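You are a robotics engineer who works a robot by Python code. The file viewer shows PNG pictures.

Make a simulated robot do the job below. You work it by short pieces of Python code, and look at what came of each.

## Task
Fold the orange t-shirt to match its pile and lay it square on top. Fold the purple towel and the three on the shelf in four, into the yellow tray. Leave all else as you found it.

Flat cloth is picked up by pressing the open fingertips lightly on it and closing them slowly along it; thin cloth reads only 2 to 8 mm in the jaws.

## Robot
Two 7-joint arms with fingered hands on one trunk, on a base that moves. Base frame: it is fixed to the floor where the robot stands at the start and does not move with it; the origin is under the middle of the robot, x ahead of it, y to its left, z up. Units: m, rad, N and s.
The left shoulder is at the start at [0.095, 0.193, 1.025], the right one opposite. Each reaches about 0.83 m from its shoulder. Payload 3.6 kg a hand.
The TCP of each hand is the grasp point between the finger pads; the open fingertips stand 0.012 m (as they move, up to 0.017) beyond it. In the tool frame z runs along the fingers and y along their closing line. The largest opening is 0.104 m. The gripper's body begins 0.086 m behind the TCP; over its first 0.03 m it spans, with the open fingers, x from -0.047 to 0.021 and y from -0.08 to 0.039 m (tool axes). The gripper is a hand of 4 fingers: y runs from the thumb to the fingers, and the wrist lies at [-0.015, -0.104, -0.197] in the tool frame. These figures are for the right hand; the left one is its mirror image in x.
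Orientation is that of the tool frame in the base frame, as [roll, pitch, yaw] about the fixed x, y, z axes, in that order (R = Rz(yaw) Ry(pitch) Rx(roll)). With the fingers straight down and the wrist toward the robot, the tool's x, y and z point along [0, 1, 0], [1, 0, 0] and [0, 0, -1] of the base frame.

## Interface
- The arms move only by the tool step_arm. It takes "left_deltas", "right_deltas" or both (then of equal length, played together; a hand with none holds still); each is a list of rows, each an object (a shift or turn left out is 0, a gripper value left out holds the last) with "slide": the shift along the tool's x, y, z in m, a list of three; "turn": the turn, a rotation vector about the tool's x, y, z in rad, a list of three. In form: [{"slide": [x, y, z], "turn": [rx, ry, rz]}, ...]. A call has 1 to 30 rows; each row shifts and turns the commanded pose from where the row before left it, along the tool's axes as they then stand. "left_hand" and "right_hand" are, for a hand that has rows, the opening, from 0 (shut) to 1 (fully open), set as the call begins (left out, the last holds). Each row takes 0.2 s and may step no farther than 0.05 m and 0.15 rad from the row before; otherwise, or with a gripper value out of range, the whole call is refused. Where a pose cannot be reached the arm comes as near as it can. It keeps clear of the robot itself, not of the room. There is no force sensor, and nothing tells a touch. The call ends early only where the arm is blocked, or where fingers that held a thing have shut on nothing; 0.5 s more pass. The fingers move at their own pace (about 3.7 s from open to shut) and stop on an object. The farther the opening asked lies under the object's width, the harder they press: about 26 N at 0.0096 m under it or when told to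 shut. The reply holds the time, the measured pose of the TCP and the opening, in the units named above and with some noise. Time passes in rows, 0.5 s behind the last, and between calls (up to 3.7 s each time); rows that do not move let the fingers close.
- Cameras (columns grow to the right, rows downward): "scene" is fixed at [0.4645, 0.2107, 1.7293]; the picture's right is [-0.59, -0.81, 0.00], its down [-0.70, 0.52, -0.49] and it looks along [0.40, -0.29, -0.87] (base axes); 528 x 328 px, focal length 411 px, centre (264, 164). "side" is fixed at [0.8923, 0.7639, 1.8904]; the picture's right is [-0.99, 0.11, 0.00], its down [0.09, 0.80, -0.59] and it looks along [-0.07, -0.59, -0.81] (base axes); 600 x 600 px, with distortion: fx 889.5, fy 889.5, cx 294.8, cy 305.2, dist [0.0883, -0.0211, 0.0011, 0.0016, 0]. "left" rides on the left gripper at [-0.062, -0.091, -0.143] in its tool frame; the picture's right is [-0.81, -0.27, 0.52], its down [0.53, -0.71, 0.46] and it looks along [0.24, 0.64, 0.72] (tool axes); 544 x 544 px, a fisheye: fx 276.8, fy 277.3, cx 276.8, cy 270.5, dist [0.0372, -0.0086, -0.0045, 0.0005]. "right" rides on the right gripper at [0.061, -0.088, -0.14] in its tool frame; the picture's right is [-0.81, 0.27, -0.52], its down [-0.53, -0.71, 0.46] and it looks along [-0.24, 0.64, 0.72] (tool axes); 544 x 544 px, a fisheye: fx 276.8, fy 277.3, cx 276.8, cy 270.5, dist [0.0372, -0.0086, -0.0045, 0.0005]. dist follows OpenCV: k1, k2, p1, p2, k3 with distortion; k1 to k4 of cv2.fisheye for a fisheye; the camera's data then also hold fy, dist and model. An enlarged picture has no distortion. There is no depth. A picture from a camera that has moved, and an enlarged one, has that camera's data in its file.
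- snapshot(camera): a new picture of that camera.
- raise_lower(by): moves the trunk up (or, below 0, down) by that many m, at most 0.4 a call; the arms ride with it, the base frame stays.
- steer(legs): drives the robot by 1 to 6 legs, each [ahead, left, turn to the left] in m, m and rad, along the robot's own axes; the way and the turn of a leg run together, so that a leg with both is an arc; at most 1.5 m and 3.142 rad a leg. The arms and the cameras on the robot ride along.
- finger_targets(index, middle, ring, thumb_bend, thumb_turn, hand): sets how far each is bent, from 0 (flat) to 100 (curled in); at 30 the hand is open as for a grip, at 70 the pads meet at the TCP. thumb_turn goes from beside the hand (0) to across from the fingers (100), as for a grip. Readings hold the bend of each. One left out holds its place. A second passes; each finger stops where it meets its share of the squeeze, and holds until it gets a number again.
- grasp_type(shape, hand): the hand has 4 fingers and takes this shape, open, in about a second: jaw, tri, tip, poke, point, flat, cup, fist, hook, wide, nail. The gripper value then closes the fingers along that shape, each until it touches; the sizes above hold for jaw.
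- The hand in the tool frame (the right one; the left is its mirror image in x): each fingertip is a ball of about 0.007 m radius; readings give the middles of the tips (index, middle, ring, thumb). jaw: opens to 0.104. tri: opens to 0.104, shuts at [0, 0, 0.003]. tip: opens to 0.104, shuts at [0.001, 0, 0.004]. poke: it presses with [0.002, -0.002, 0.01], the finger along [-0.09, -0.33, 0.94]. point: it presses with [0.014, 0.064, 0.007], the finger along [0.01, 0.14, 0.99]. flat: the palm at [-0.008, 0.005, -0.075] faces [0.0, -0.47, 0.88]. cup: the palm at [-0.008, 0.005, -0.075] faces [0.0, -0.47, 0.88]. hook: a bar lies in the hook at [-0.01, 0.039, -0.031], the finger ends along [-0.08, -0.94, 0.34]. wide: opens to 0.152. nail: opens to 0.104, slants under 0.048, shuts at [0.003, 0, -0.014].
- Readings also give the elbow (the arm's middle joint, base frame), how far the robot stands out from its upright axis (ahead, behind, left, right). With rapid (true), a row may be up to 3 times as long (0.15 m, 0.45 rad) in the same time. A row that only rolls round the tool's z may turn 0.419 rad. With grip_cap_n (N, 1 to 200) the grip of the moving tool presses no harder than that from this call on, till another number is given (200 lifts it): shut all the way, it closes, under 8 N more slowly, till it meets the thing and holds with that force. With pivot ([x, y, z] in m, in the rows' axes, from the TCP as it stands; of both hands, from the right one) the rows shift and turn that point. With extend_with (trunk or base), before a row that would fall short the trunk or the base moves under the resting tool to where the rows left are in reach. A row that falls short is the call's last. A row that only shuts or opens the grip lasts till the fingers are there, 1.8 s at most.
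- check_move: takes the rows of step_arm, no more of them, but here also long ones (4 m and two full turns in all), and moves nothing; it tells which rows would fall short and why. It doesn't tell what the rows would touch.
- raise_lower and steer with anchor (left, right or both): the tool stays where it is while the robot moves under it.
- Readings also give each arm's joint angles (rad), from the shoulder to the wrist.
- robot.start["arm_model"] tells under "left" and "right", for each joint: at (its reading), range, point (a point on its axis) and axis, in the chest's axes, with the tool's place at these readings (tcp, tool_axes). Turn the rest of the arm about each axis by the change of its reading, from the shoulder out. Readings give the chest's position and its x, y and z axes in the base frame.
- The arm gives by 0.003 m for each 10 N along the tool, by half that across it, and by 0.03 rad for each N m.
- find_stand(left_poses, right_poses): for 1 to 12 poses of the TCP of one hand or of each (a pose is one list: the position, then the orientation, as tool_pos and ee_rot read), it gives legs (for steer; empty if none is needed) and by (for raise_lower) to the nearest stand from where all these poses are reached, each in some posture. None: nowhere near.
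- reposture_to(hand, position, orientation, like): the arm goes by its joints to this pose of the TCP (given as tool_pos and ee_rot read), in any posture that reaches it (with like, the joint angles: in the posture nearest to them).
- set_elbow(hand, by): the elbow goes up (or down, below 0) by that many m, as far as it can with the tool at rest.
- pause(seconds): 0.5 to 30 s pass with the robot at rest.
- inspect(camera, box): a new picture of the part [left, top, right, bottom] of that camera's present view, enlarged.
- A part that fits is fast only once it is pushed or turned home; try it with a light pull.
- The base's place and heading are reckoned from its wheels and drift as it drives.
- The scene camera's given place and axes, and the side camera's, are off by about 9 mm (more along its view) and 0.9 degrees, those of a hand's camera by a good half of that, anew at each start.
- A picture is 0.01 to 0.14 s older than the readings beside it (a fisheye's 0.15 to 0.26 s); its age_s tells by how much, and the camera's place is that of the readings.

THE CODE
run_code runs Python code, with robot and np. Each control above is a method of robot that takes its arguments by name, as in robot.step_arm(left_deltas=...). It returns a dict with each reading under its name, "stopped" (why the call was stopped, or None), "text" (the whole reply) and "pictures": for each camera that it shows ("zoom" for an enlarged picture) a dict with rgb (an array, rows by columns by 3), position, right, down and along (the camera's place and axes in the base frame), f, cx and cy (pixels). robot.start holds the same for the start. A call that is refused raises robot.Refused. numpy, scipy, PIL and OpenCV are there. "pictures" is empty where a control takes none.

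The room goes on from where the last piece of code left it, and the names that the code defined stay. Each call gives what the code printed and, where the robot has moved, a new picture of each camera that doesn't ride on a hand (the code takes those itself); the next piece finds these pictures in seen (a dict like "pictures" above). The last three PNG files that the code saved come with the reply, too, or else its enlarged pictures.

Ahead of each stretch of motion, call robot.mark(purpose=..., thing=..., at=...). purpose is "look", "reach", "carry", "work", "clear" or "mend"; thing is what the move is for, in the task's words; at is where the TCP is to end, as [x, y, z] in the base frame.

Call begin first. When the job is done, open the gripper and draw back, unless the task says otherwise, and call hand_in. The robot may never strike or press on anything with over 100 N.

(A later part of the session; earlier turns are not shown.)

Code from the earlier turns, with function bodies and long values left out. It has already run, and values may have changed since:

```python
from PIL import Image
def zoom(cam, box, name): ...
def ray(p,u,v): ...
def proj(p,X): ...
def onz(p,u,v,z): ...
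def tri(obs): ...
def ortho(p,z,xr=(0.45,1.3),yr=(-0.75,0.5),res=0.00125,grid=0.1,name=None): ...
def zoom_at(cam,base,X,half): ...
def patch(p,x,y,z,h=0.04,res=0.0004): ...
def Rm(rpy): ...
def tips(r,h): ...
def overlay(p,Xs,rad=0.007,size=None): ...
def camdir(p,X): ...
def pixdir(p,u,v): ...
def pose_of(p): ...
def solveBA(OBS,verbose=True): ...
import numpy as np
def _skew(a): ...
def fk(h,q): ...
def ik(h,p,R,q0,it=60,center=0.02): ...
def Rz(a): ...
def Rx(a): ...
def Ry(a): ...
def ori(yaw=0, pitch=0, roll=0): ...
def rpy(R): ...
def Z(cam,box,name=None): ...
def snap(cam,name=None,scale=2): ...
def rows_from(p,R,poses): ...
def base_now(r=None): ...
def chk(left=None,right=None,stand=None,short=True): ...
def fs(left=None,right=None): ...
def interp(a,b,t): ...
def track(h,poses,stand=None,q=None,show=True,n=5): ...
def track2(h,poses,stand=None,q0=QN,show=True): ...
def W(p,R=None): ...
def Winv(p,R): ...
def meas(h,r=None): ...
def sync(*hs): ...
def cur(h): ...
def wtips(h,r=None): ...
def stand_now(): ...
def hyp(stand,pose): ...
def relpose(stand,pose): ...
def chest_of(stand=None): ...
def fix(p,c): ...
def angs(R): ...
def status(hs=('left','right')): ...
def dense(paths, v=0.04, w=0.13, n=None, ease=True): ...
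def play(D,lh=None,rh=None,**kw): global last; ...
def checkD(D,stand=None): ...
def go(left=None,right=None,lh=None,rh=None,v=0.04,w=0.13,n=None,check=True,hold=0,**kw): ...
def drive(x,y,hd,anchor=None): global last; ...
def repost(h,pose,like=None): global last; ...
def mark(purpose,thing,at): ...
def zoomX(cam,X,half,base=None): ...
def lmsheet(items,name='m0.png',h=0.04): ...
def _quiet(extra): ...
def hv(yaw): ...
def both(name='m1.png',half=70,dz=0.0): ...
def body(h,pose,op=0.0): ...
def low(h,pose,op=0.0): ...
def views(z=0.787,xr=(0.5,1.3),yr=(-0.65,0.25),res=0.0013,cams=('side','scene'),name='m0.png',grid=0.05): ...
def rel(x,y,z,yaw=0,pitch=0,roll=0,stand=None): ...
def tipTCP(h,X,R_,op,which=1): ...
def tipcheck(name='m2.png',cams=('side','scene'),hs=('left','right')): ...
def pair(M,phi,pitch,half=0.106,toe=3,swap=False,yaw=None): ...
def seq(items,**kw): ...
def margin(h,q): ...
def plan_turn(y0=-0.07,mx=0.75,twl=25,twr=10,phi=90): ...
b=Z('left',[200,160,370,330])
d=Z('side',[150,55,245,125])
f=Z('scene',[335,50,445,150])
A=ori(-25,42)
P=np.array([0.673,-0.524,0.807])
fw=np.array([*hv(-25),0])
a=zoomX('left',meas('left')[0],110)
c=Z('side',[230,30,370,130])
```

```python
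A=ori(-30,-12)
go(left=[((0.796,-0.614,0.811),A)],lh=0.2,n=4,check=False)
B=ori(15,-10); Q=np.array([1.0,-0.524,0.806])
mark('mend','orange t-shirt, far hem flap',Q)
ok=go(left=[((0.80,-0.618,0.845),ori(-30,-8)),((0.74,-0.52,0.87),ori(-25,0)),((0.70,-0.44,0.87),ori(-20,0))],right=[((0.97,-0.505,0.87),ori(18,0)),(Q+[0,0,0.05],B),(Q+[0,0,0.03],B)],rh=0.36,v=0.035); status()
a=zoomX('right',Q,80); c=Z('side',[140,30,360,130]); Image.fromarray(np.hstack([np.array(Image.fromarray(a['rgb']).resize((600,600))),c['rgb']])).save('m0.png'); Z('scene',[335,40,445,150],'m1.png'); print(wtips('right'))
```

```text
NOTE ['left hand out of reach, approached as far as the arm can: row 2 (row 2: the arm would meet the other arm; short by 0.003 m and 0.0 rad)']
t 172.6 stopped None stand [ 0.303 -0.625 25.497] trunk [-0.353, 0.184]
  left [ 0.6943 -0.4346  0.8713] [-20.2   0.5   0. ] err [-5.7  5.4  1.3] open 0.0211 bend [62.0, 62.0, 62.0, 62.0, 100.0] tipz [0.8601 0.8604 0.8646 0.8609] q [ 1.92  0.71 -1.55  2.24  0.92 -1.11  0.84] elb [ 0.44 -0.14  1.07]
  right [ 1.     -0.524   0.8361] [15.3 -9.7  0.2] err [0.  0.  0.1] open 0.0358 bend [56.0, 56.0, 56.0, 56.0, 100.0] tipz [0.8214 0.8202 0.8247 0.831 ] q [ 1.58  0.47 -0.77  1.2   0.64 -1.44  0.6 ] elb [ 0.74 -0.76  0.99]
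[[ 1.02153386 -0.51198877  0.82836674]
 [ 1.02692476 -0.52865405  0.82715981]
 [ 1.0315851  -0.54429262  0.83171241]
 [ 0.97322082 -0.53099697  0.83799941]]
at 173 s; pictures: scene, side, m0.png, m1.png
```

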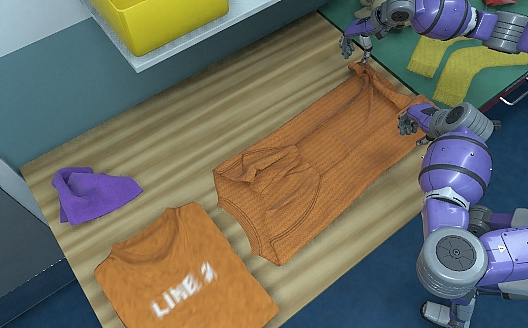

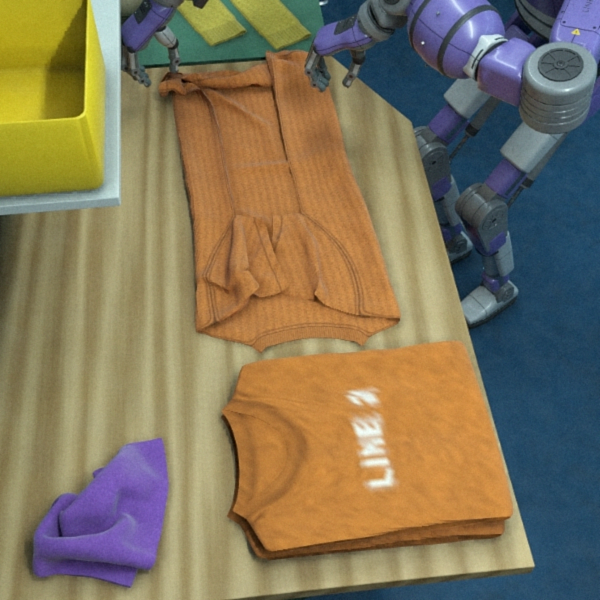

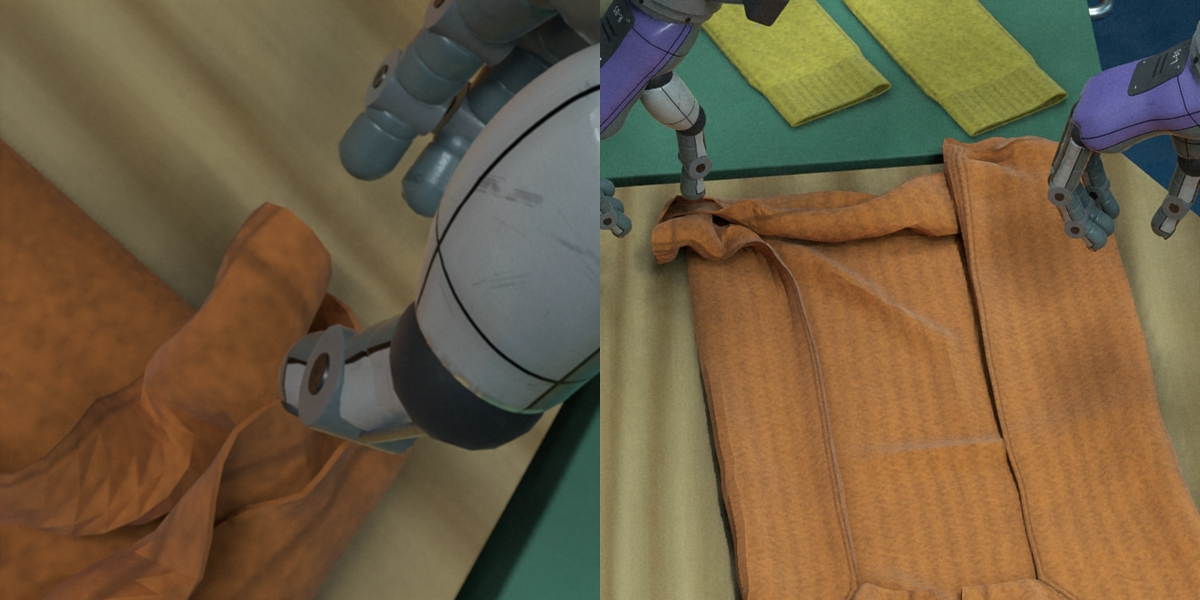

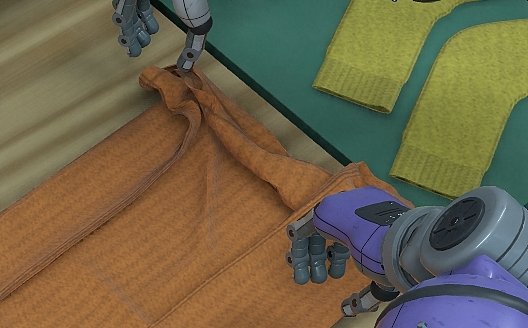

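```python
sync('left')
B=ori(15,-18); Q=np.array([0.999,-0.520,0.804])
go(right=[(Q,B)],v=0.012)
go(right=[(Q+[-0.002,0,0],B)],rh=0,n=6,hold=2,check=False); status(['right'])
a=zoomX('right',Q,70)
ok=go(right=[((0.99,-0.528,0.835),ori(17,-10)),((0.945,-0.562,0.858),ori(22,5)),((0.90,-0.592,0.84),ori(28,18)),((0.882,-0.603,0.816),ori(30,25))],v=0.018); status(['right'])
b=zoomX('right',meas('right')[0],110); Image.fromarray(np.hstack([a['rgb'],b['rgb']])).save('m1.png'); c=Z('side',[150,30,350,150],'m0.png')
```

```text
t 177.8 stopped None stand [ 0.303 -0.625 25.497] trunk [-0.353, 0.184]
  right [ 0.997  -0.5199  0.8045] [ 15.3 -18.    0.1] err [0.  0.1 0.5] open 0.0 bend [71.0, 71.0, 71.0, 70.0, 100.0] tipz [0.7958 0.7944 0.7967 0.7963] q [ 1.64  0.37 -0.78  0.94  0.69 -1.44  0.5 ] elb [ 0.74 -0.73  1.  ]
t 180.7 stopped None stand [ 0.303 -0.625 25.497] trunk [-0.353, 0.184]
  right [ 0.8819 -0.6025  0.8165] [30.  25.   0.2] err [-0.1  0.5  0.5] open 0.0 bend [69.0, 70.0, 71.0, 73.0, 100.0] tipz [0.8062 0.8069 0.81   0.809 ] q [ 0.78  1.04 -0.61  2.17  0.09 -0.87  1.06] elb [ 0.62 -0.97  0.96]
at 181 s; pictures: scene, side, m1.png, m0.png
```

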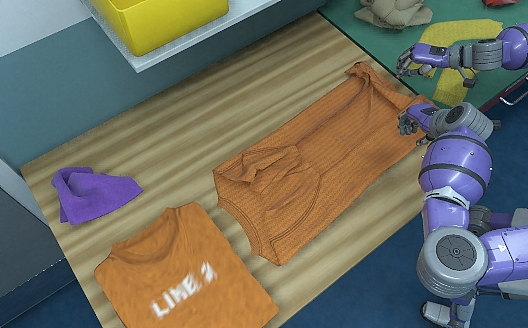

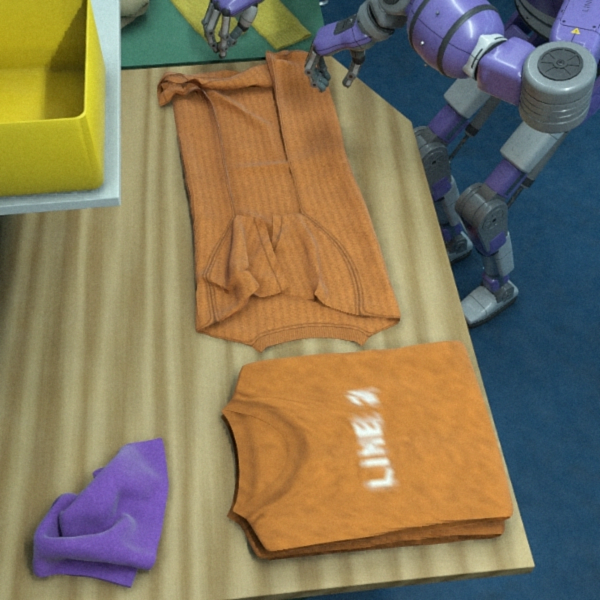

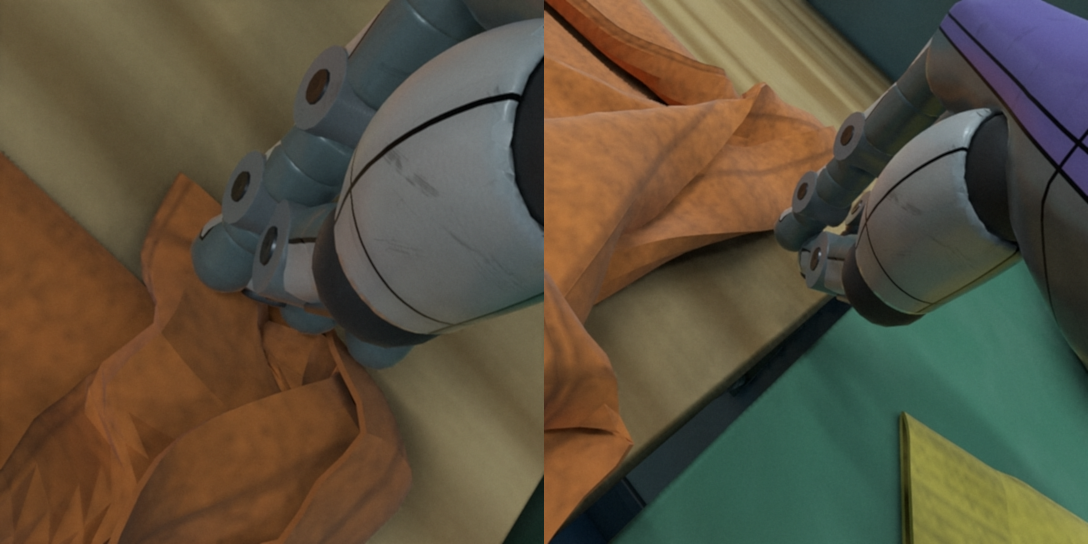

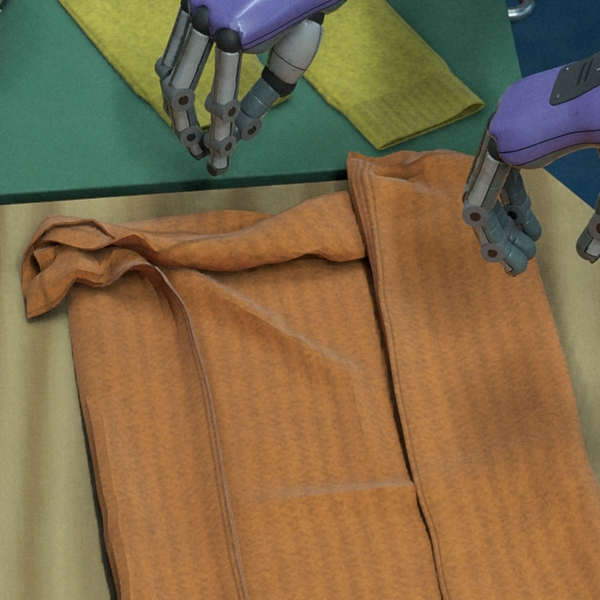

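```python
B=ori(58,0); Q=np.array([0.998,-0.522,0.793])
ok=go(right=[((0.93,-0.575,0.85),ori(40,12)),(Q+[0,0,0.05],B)],rh=0.28,v=0.035); status(['right'])
a=zoomX('right',Q,70); c=Z('side',[150,60,210,120]); g=Z('scene',[335,55,385,90])
Image.fromarray(np.hstack([np.array(Image.fromarray(a['rgb']).resize((600,600))),c['rgb']])).save('m0.png')
Image.fromarray(np.hstack([ortho(a,0.79,(0.93,1.05),(-0.59,-0.47),0.00022,0.02),ortho(g,0.79,(0.93,1.05),(-0.59,-0.47),0.00022,0.02)])).save('m1.png')
```

```text
t 182.7 stopped None stand [ 0.303 -0.625 25.497] trunk [-0.353, 0.184]
  right [ 0.998  -0.5209  0.8441] [58.2  0.1  0. ] err [0.  1.1 1.1] open 0.0293 bend [59.0, 58.0, 59.0, 58.0, 100.0] tipz [0.8332 0.8329 0.8364 0.8341] q [ 1.61  0.64 -0.88  1.21  1.19 -1.1  -0.21] elb [ 0.74 -0.81  1.01]
at 183 s; pictures: scene, side, m0.png, m1.png
```

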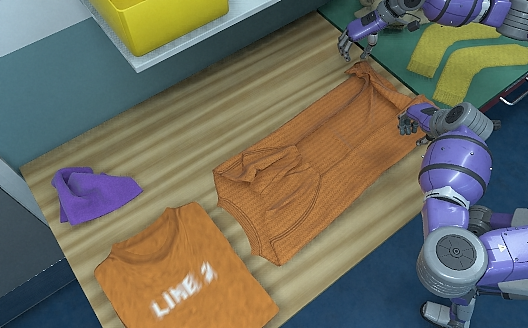

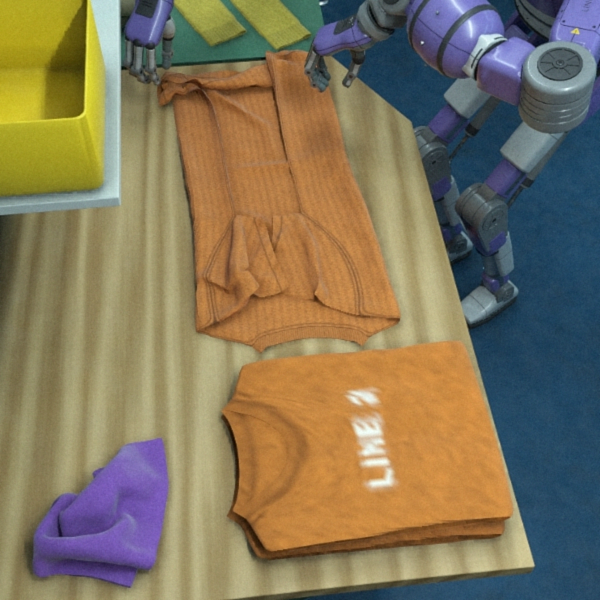

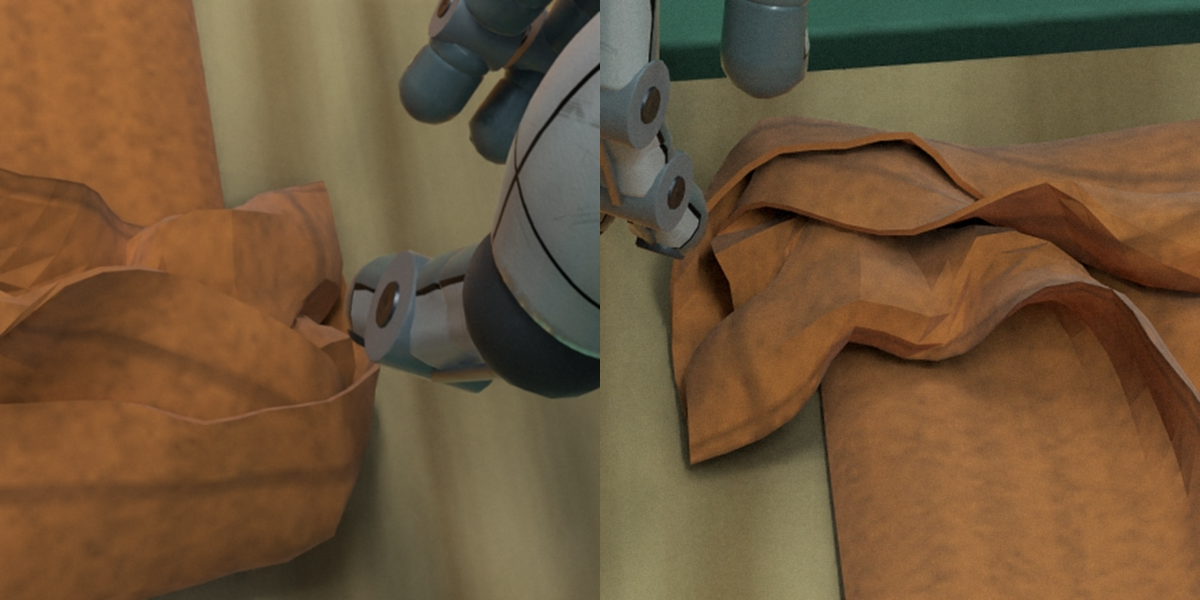

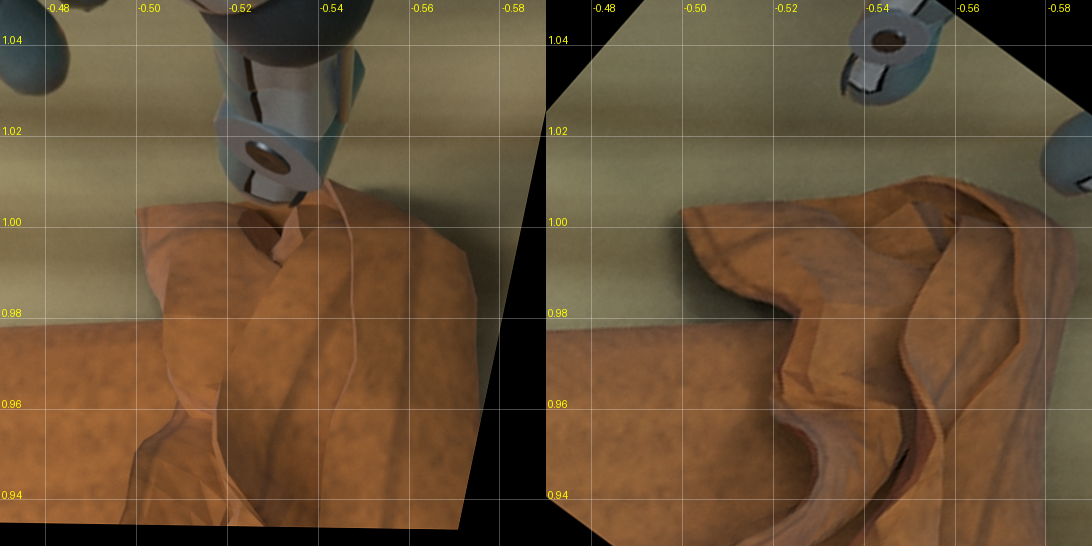

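```python
B=ori(65,1); Q=np.array([1.000,-0.505,0.7925])
go(right=[(Q+[0,0,0.025],B),(Q,B)],v=0.014); status(['right'])
Q2=Q-0.006*np.array([*hv(65),0])
go(right=[(Q2,B)],rh=0,n=5,hold=2,check=False); a=zoomX('right',Q,70)
go(right=[(Q2+[-0.006,-0.006,0.035],ori(63,3))],v=0.014); status(['right'])
b=zoomX('right',meas('right')[0],90); Image.fromarray(np.hstack([a['rgb'],b['rgb']])).save('m1.png'); c=Z('side',[130,40,230,130],'m0.png')
```

```text
t 184.2 stopped None stand [ 0.303 -0.625 25.497] trunk [-0.353, 0.184]
  right [ 1.     -0.5044  0.7945] [64.9  1.  -0.2] err [0.  0.6 2. ] open 0.0292 bend [59.0, 58.0, 59.0, 58.0, 100.0] tipz [0.7839 0.7837 0.7873 0.7841] q [ 1.57  0.55 -0.88  1.03  1.25 -1.02 -0.46] elb [ 0.74 -0.78  0.99]
t 188.8 stopped None stand [ 0.303 -0.625 25.497] trunk [-0.353, 0.184]
  right [ 0.9918 -0.5158  0.8285] [63.1  2.9  0.1] err [0.3 0.6 1. ] open 0.0 bend [70.0, 71.0, 71.0, 70.0, 100.0] tipz [0.8161 0.8174 0.8215 0.8183] q [ 1.57  0.65 -0.89  1.21  1.26 -1.03 -0.33] elb [ 0.74 -0.82  1.  ]
at 189 s; pictures: scene, side, m1.png, m0.png
```

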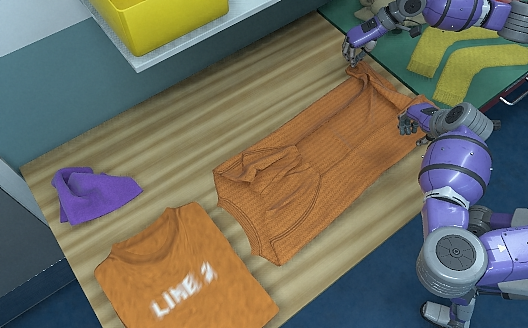

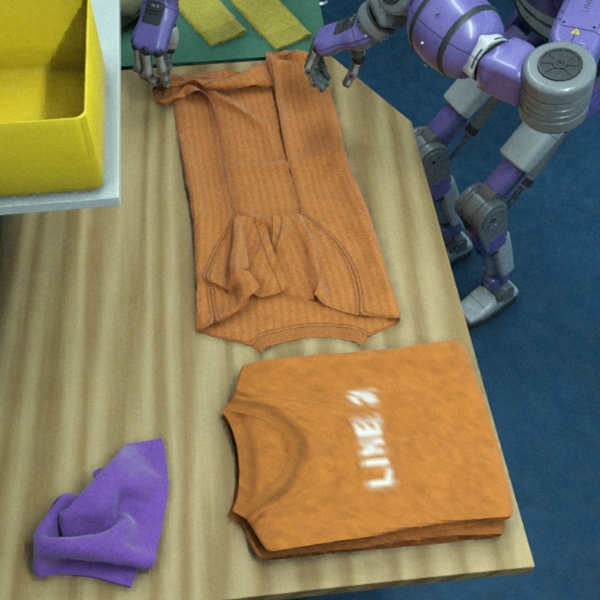

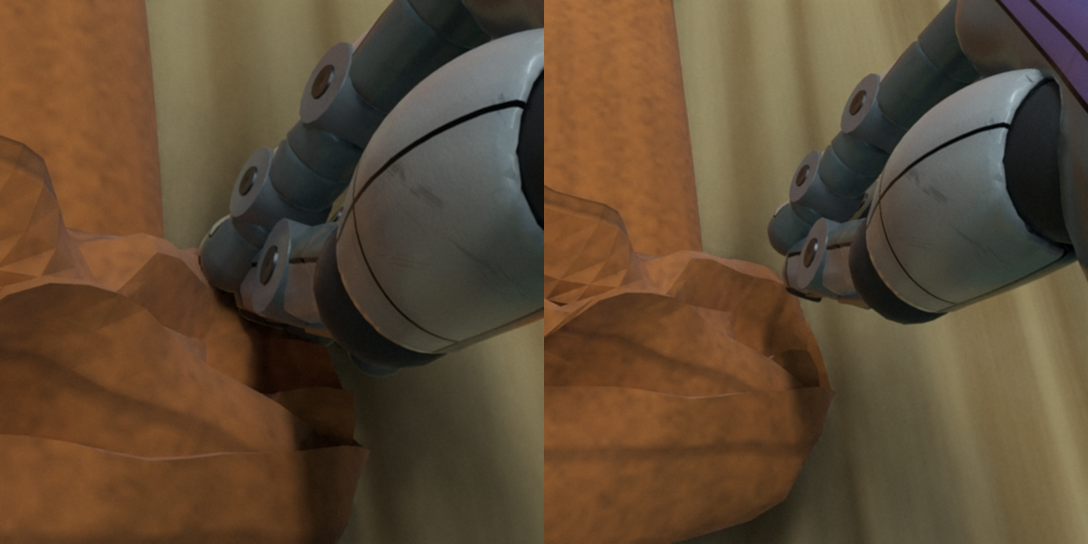

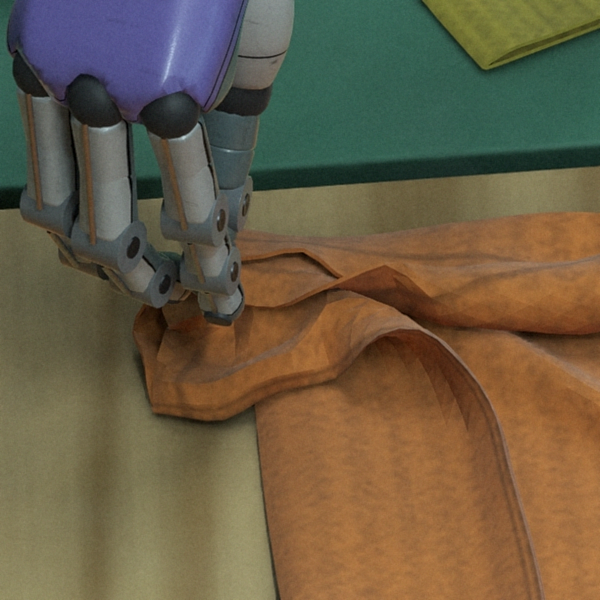

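```python
B=ori(52,-20); op=0.035
def rk(x,y,zb,R_=None): 
    R_=B if R_ is None else R_
    return (tipTCP('right',[x,y,zb+0.007],R_,op),R_)
path=[rk(1.018,-0.480,0.812),rk(1.016,-0.484,0.787),rk(0.995,-0.505,0.788),rk(0.972,-0.53,0.797),rk(0.94,-0.565,0.798),rk(0.905,-0.605,0.797),rk(0.885,-0.628,0.799)]
print(chk(right=path))
mark('mend','orange t-shirt, smooth the far hem flap',path[-1][0])
ok=go(right=path[:1],rh=0.33,n=6) and go(right=path[1:],v=0.012); status(['right'])
b=zoomX('right',meas('right')[0],130,); Image.fromarray(b['rgb']).save('m1.png'); c=Z('side',[150,30,350,150],'m0.png'); Z('scene',[335,40,445,150],'m2.png');
```

```text
every row is in reach
t 195.2 stopped None stand [ 0.303 -0.625 25.497] trunk [-0.353, 0.184]
  right [ 0.8696 -0.6427  0.8189] [ 52.1 -20.   -0.1] err [0.2 0.4 0.5] open 0.0353 bend [57.0, 56.0, 57.0, 56.0, 100.0] tipz [0.8006 0.7994 0.8028 0.8183] q [ 1.46  1.   -0.95  1.78  1.19 -1.39  0.19] elb [ 0.71 -0.92  1.02]
at 195 s; pictures: scene, side, m1.png, m0.png, m2.png
```

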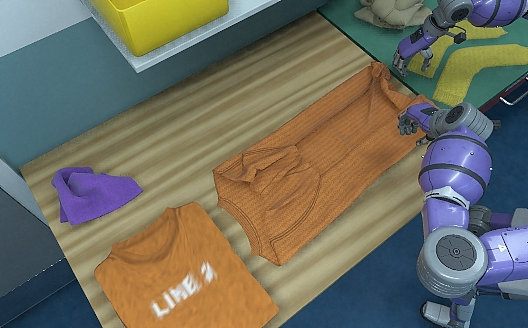

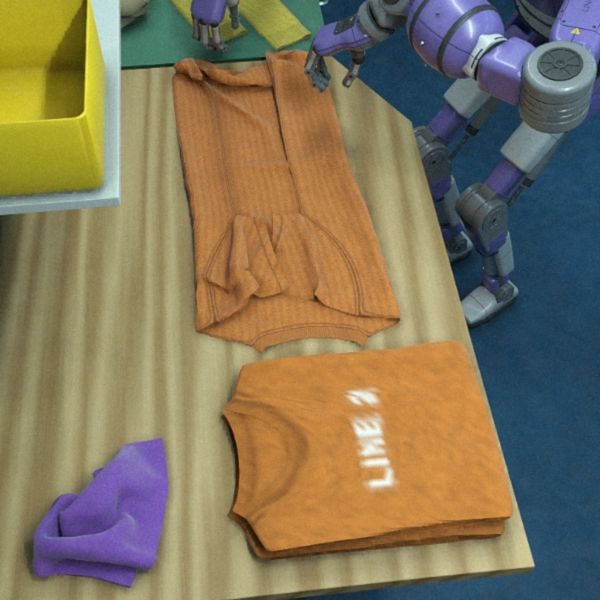

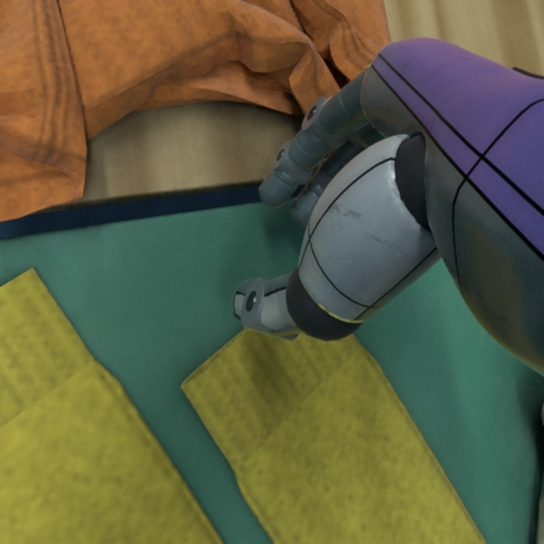

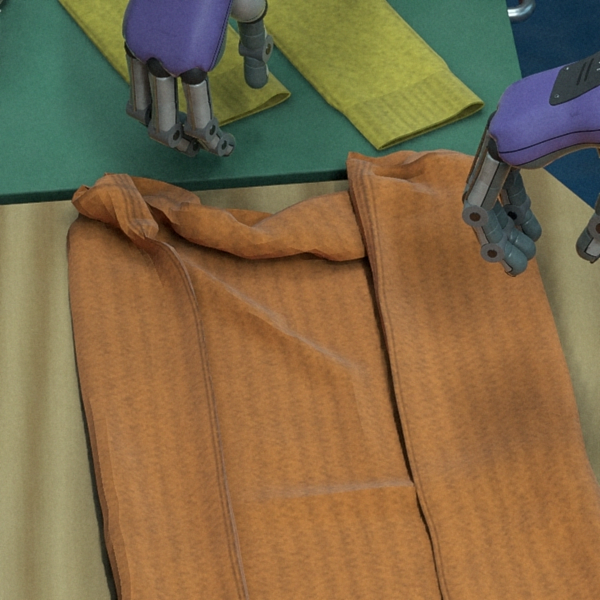

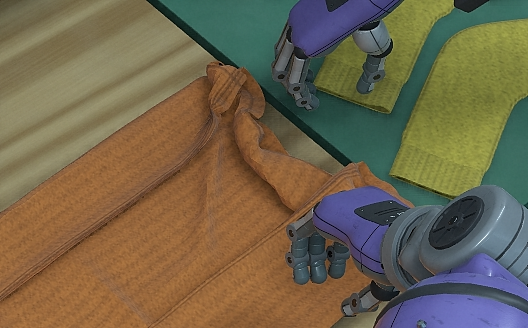

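```python
B=ori(12,4)
ok=go(right=[((0.88,-0.62,0.86),ori(40,-10)),((0.905,-0.53,0.865),ori(20,0)),((0.905,-0.50,0.835),B)],rh=0.75,v=0.03); status(['right'])
a=zoomX('right',[0.91,-0.57,0.8],110); l_=zoomX('left',[0.9,-0.57,0.8],80)
Image.fromarray(np.hstack([a['rgb'],l_['rgb']])).save('m1.png'); c=Z('side',[160,35,300,120],'m0.png'); print(wtips('right'))
```

```text
t 197.3 stopped None stand [ 0.303 -0.625 25.497] trunk [-0.353, 0.184]
  right [ 0.9056 -0.4999  0.8354] [11.8  4.2 -0.1] err [0.6 0.1 0.4] open 0.081 bend [40.0, 40.0, 40.0, 38.0, 99.0] tipz [0.8283 0.8281 0.8311 0.8213] q [ 1.5   0.64 -1.05  1.81  0.44 -1.51  1.17] elb [ 0.73 -0.82  0.98]
[[ 0.94948615 -0.48438608  0.83527928]
 [ 0.95302699 -0.50172889  0.83510787]
 [ 0.95627006 -0.51831014  0.83813354]
 [ 0.85920127 -0.50962006  0.8282952 ]]
at 197 s; pictures: scene, side, m1.png, m0.png
```

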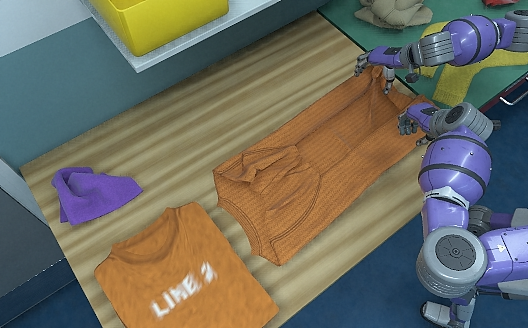

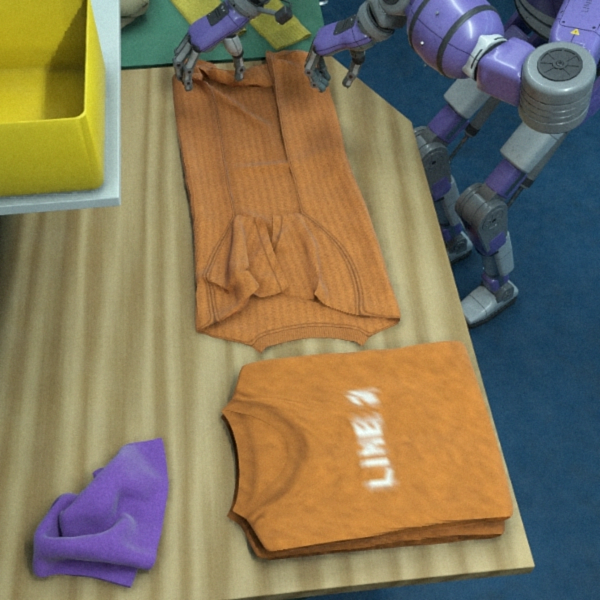

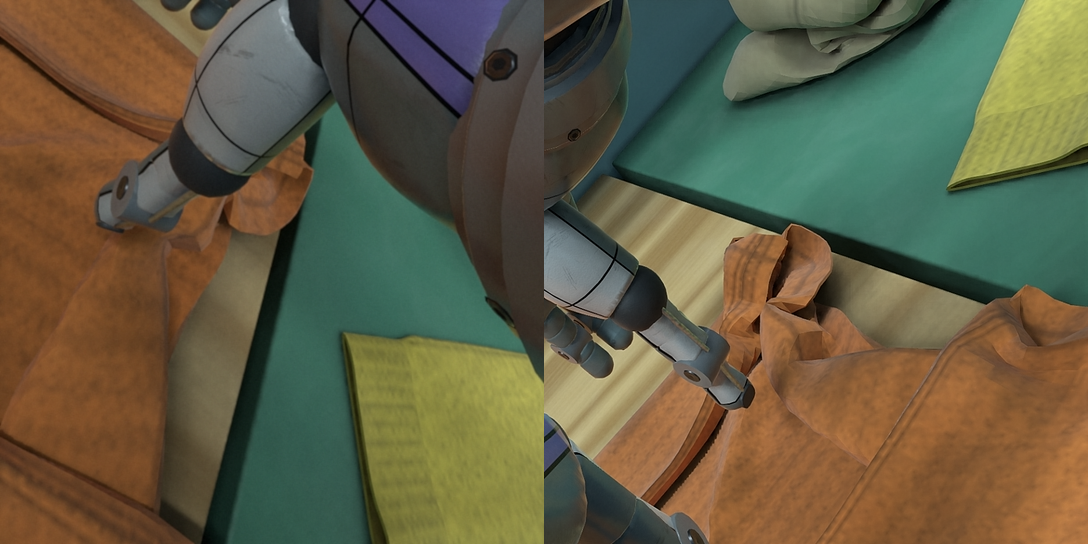

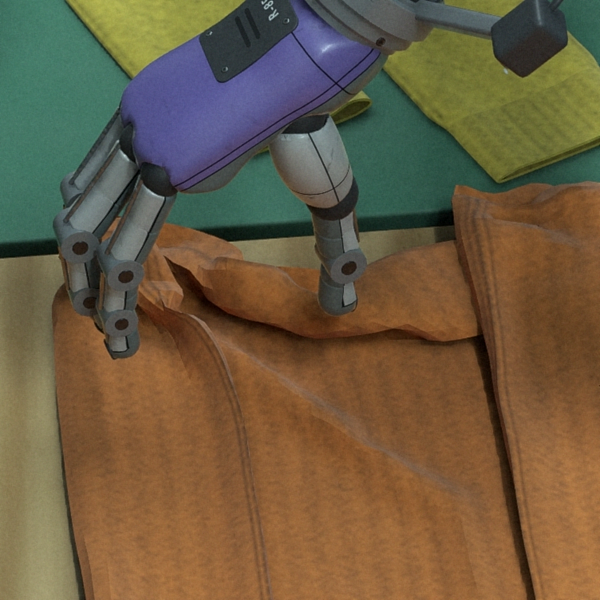

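```python
l_=zoomX('left',[0.955,-0.585,0.805],28); a=zoomX('right',[0.955,-0.595,0.805],40); g=zoomX('scene',[0.955,-0.585,0.805],22)
Image.fromarray(np.hstack([a['rgb'],l_['rgb']])).save('m1.png'); Image.fromarray(g['rgb']).resize((1056,656),Image.LANCZOS).save('m0.png')
```

```text
at 197 s; pictures: m1.png, m0.png
```

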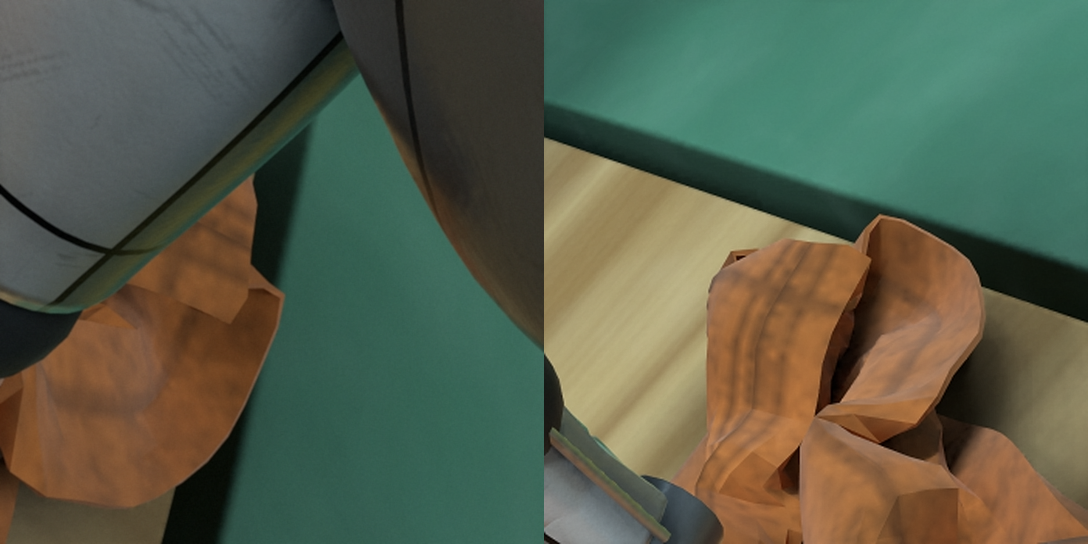

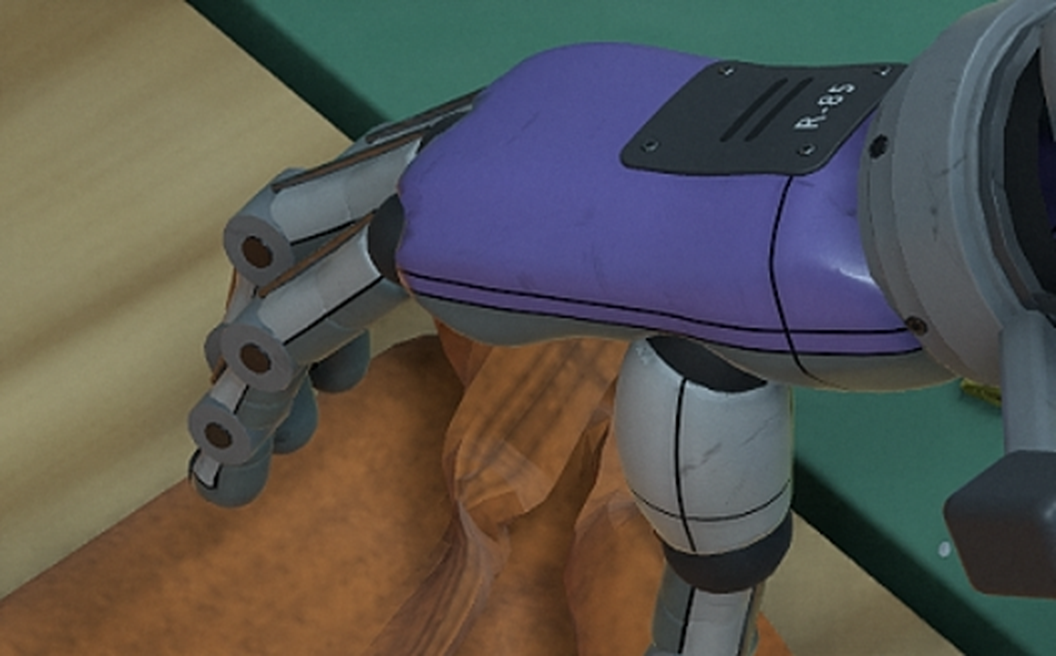

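```python
for k,o in {'arch start':[(l_,191,425),(g,240,243)],'bowl top':[(l_,337,216),(a,283,295)],'tip?':[(l_,326,260),(a,232,322)]}.items():
    X,e_=tri(o); print(k,X.round(4),np.round(e_,4))
for z in (0.805,0.81,0.815,0.82,0.825): print(z,onz(l_,251,243,z).round(3),onz(l_,215,330,z).round(3),onz(g,270,175,z).round(3))
print(l_['position'])
```

```text
arch start [ 0.9316 -0.5476  0.8109] [0.002 0.002]
bowl top [ 0.9525 -0.6027  0.8059] [0.001 0.001]
tip? [ 0.9363 -0.5903  0.8109] [0.0008 0.0008]
0.805 [ 0.974 -0.593  0.805] [ 0.962 -0.572  0.805] [ 0.952 -0.585  0.805]
0.81 [ 0.965 -0.59   0.81 ] [ 0.953 -0.57   0.81 ] [ 0.949 -0.58   0.81 ]
0.815 [ 0.956 -0.587  0.815] [ 0.944 -0.567  0.815] [ 0.947 -0.576  0.815]
0.82 [ 0.947 -0.584  0.82 ] [ 0.935 -0.565  0.82 ] [ 0.944 -0.572  0.82 ]
0.825 [ 0.937 -0.581  0.825] [ 0.926 -0.562  0.825] [ 0.942 -0.568  0.825]
[ 0.58381254 -0.47074167  1.01691548]
at 197 s; pictures: none, as the robot has not moved
```

```python
B=ori(26,0); Q=np.array([0.944,-0.573,0.811])
mark('mend','orange t-shirt, far hem corner',Q)
ok=go(right=[((0.93,-0.545,0.85),ori(20,2)),(Q+[0,0,0.035],B)],rh=0.34,n=8) and go(right=[(Q,B)],v=0.012)
a=zoomX('right',Q,70); l_=zoomX('left',Q,35)
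go(right=[(Q,B)],rh=0,n=1,hold=1,check=False); status(['right'])
go(right=[(Q+[0,0,0.05],B)],v=0.014); status(['right'])
b=zoomX('right',meas('right')[0],90); l2=zoomX('left',meas('right')[0]-[0,0,0.03],50); Image.fromarray(np.vstack([np.hstack([a['rgb'],l_['rgb']]),np.hstack([b['rgb'],l2['rgb']])])).save('m1.png'); c=Z('side',[140,20,300,130],'m0.png')
```

```text
t 202.9 stopped None stand [ 0.303 -0.625 25.497] trunk [-0.353, 0.184]
  right [ 0.9444 -0.5722  0.8119] [26.   0.3 -0.1] err [0.4 0.8 0.9] open 0.0 bend [69.0, 71.0, 72.0, 70.0, 100.0] tipz [0.8003 0.8006 0.8058 0.801 ] q [ 1.45  0.86 -1.    1.72  0.72 -1.17  0.77] elb [ 0.72 -0.88  0.99]
t 204.4 stopped None stand [ 0.303 -0.625 25.497] trunk [-0.353, 0.184]
  right [ 0.9443 -0.5725  0.8616] [26.   0.3 -0.1] err [0.3 0.5 0.6] open 0.0 bend [69.0, 71.0, 72.0, 70.0, 100.0] tipz [0.85   0.8496 0.8555 0.8507] q [ 1.52  0.88 -0.95  1.77  0.8  -1.28  0.75] elb [ 0.72 -0.88  1.01]
at 204 s; pictures: scene, side, m1.png, m0.png
```

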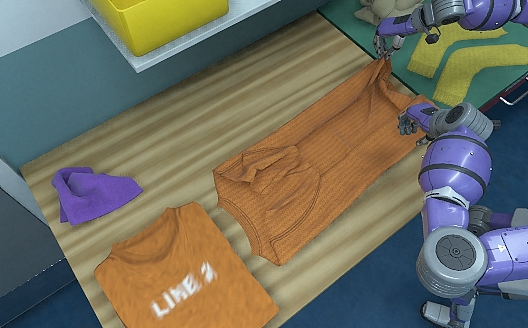

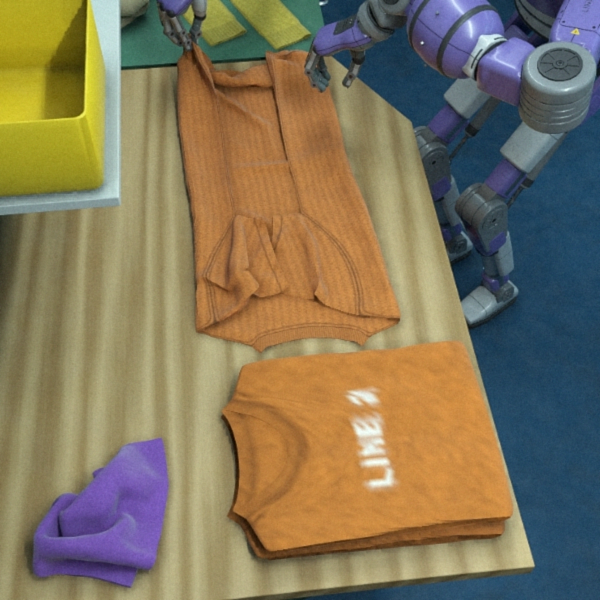

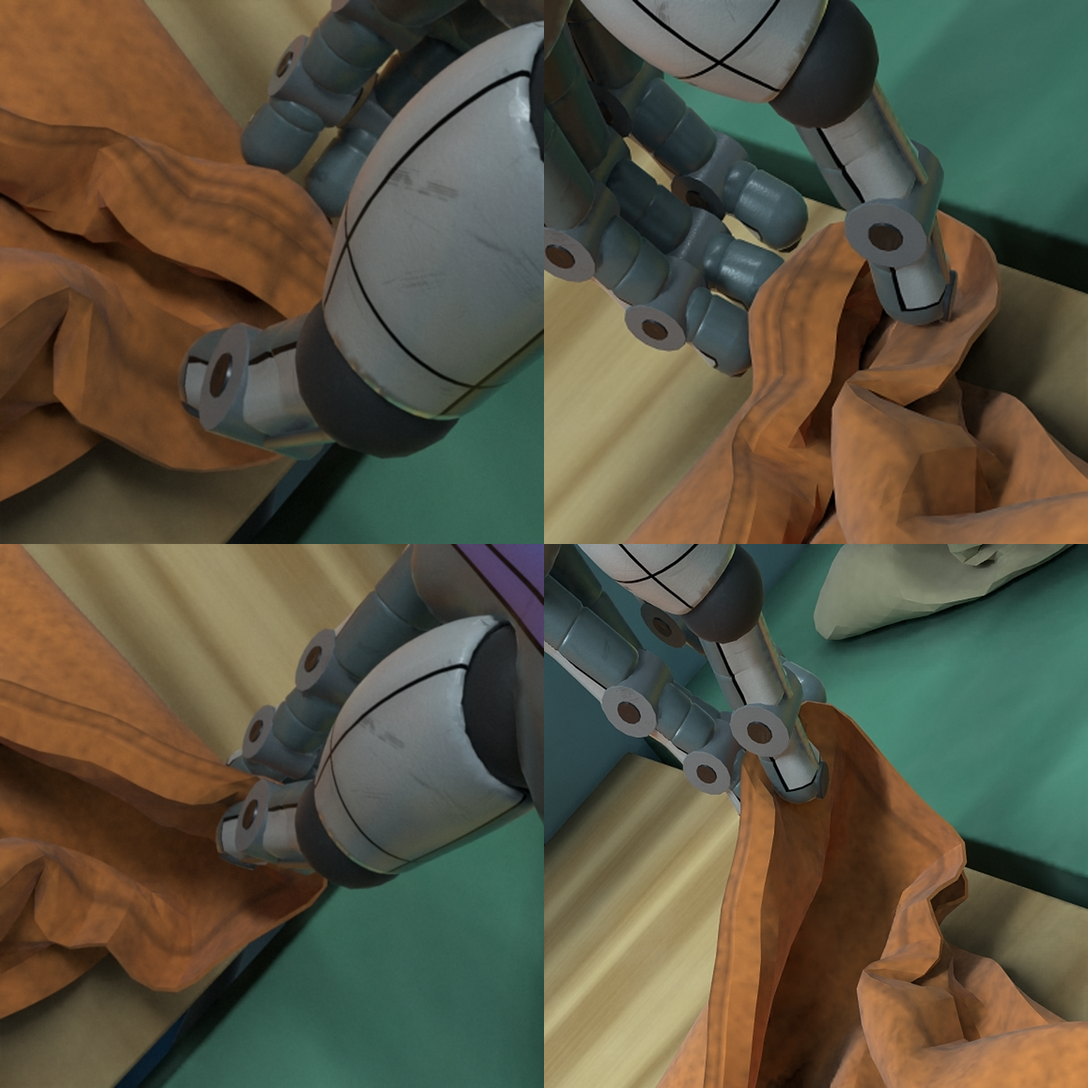

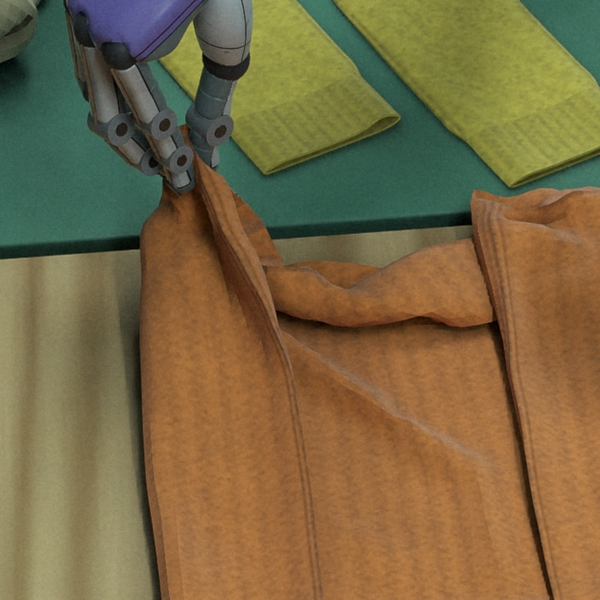

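```python
go(right=[((0.99,-0.598,0.865),ori(18,0)),((1.035,-0.615,0.85),ori(12,-3))],v=0.015); status(['right'])
l2=zoomX('left',[0.9,-0.6,0.8],90); c=Z('side',[120,15,340,130]); Image.fromarray(np.hstack([np.array(Image.fromarray(l2['rgb']).resize((600,600))),c['rgb']])).save('m0.png')
```

```text
t 206.4 stopped None stand [ 0.303 -0.625 25.497] trunk [-0.353, 0.184]
  right [ 1.0355 -0.6143  0.85  ] [11.9 -3.  -0.2] err [0.5 0.7 0. ] open 0.0 bend [69.0, 71.0, 72.0, 70.0, 100.0] tipz [0.8382 0.8379 0.8441 0.8396] q [ 1.61  0.76 -0.92  1.32  0.78 -1.26  0.67] elb [ 0.74 -0.85  1.02]
at 207 s; pictures: scene, side, m0.png
```

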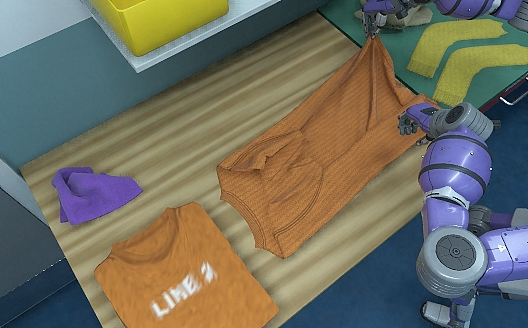

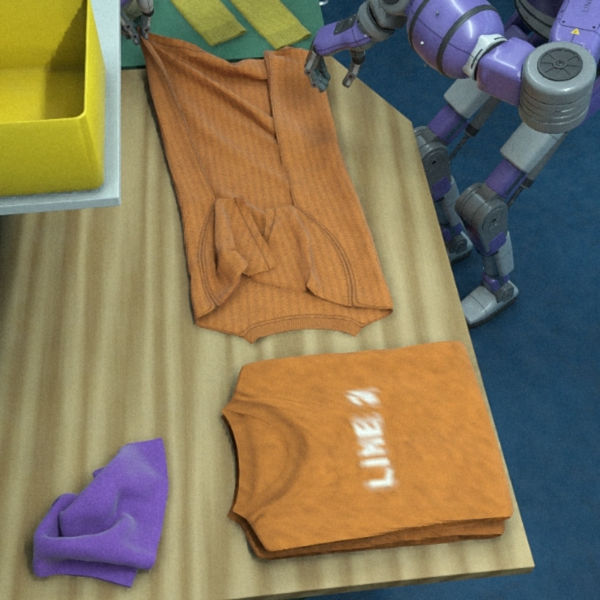

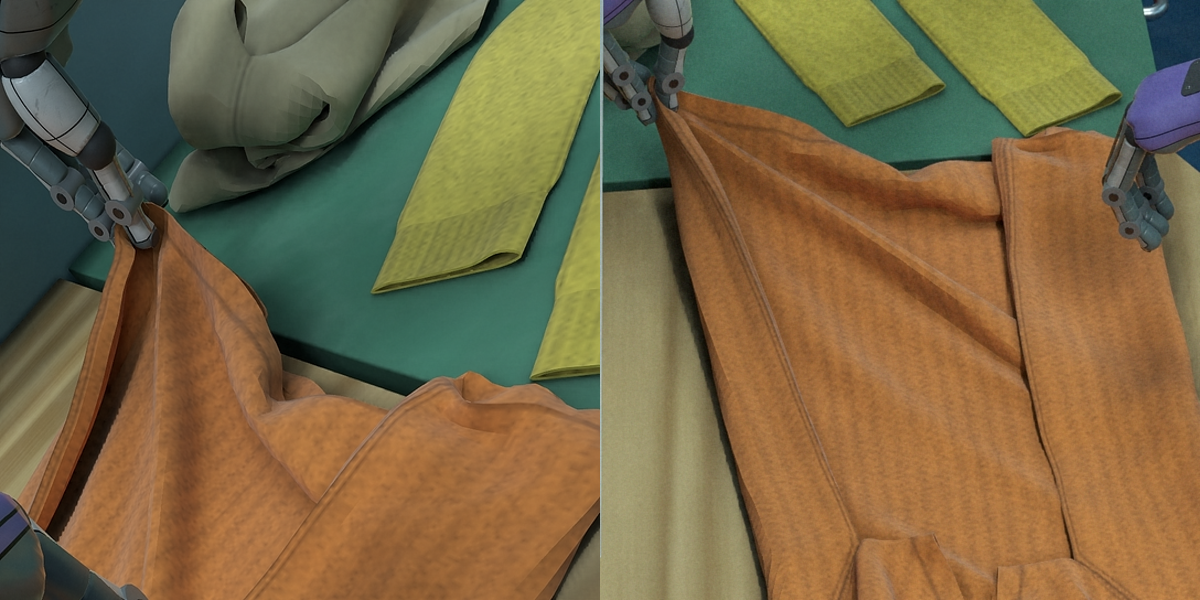

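```python
B=ori(15,8)
go(right=[((1.01,-0.628,0.83),ori(13,2)),((0.982,-0.632,0.808),B)],v=0.015)
go(right=[((0.98,-0.632,0.808),B)],rh=0.25,n=4,check=False)
go(right=[((0.98,-0.634,0.85),B)],v=0.015); status(['right'])
l2=zoomX('left',[0.9,-0.6,0.8],70); c=Z('side',[130,15,330,130]); Image.fromarray(np.hstack([np.array(Image.fromarray(l2['rgb']).resize((600,600))),c['rgb']])).save('m0.png')
a=zoomX('right',[0.93,-0.6,0.79],130); Image.fromarray(a['rgb']).save('m1.png')
views(z=0.79,xr=(0.58,1.06),yr=(-0.68,0.12),res=0.0012,name='m2.png');
```

```text
t 211.4 stopped None stand [ 0.303 -0.625 25.497] trunk [-0.353, 0.184]
  right [ 0.9804 -0.6331  0.8502] [14.9  8.   0.3] err [0.4 0.9 0.2] open 0.0286 bend [60.0, 60.0, 60.0, 59.0, 100.0] tipz [0.842  0.8423 0.8464 0.8369] q [ 1.4   1.   -0.91  1.79  0.62 -1.16  0.93] elb [ 0.7  -0.92  1.01]
at 211 s; pictures: scene, side, m0.png, m1.png, m2.png
```

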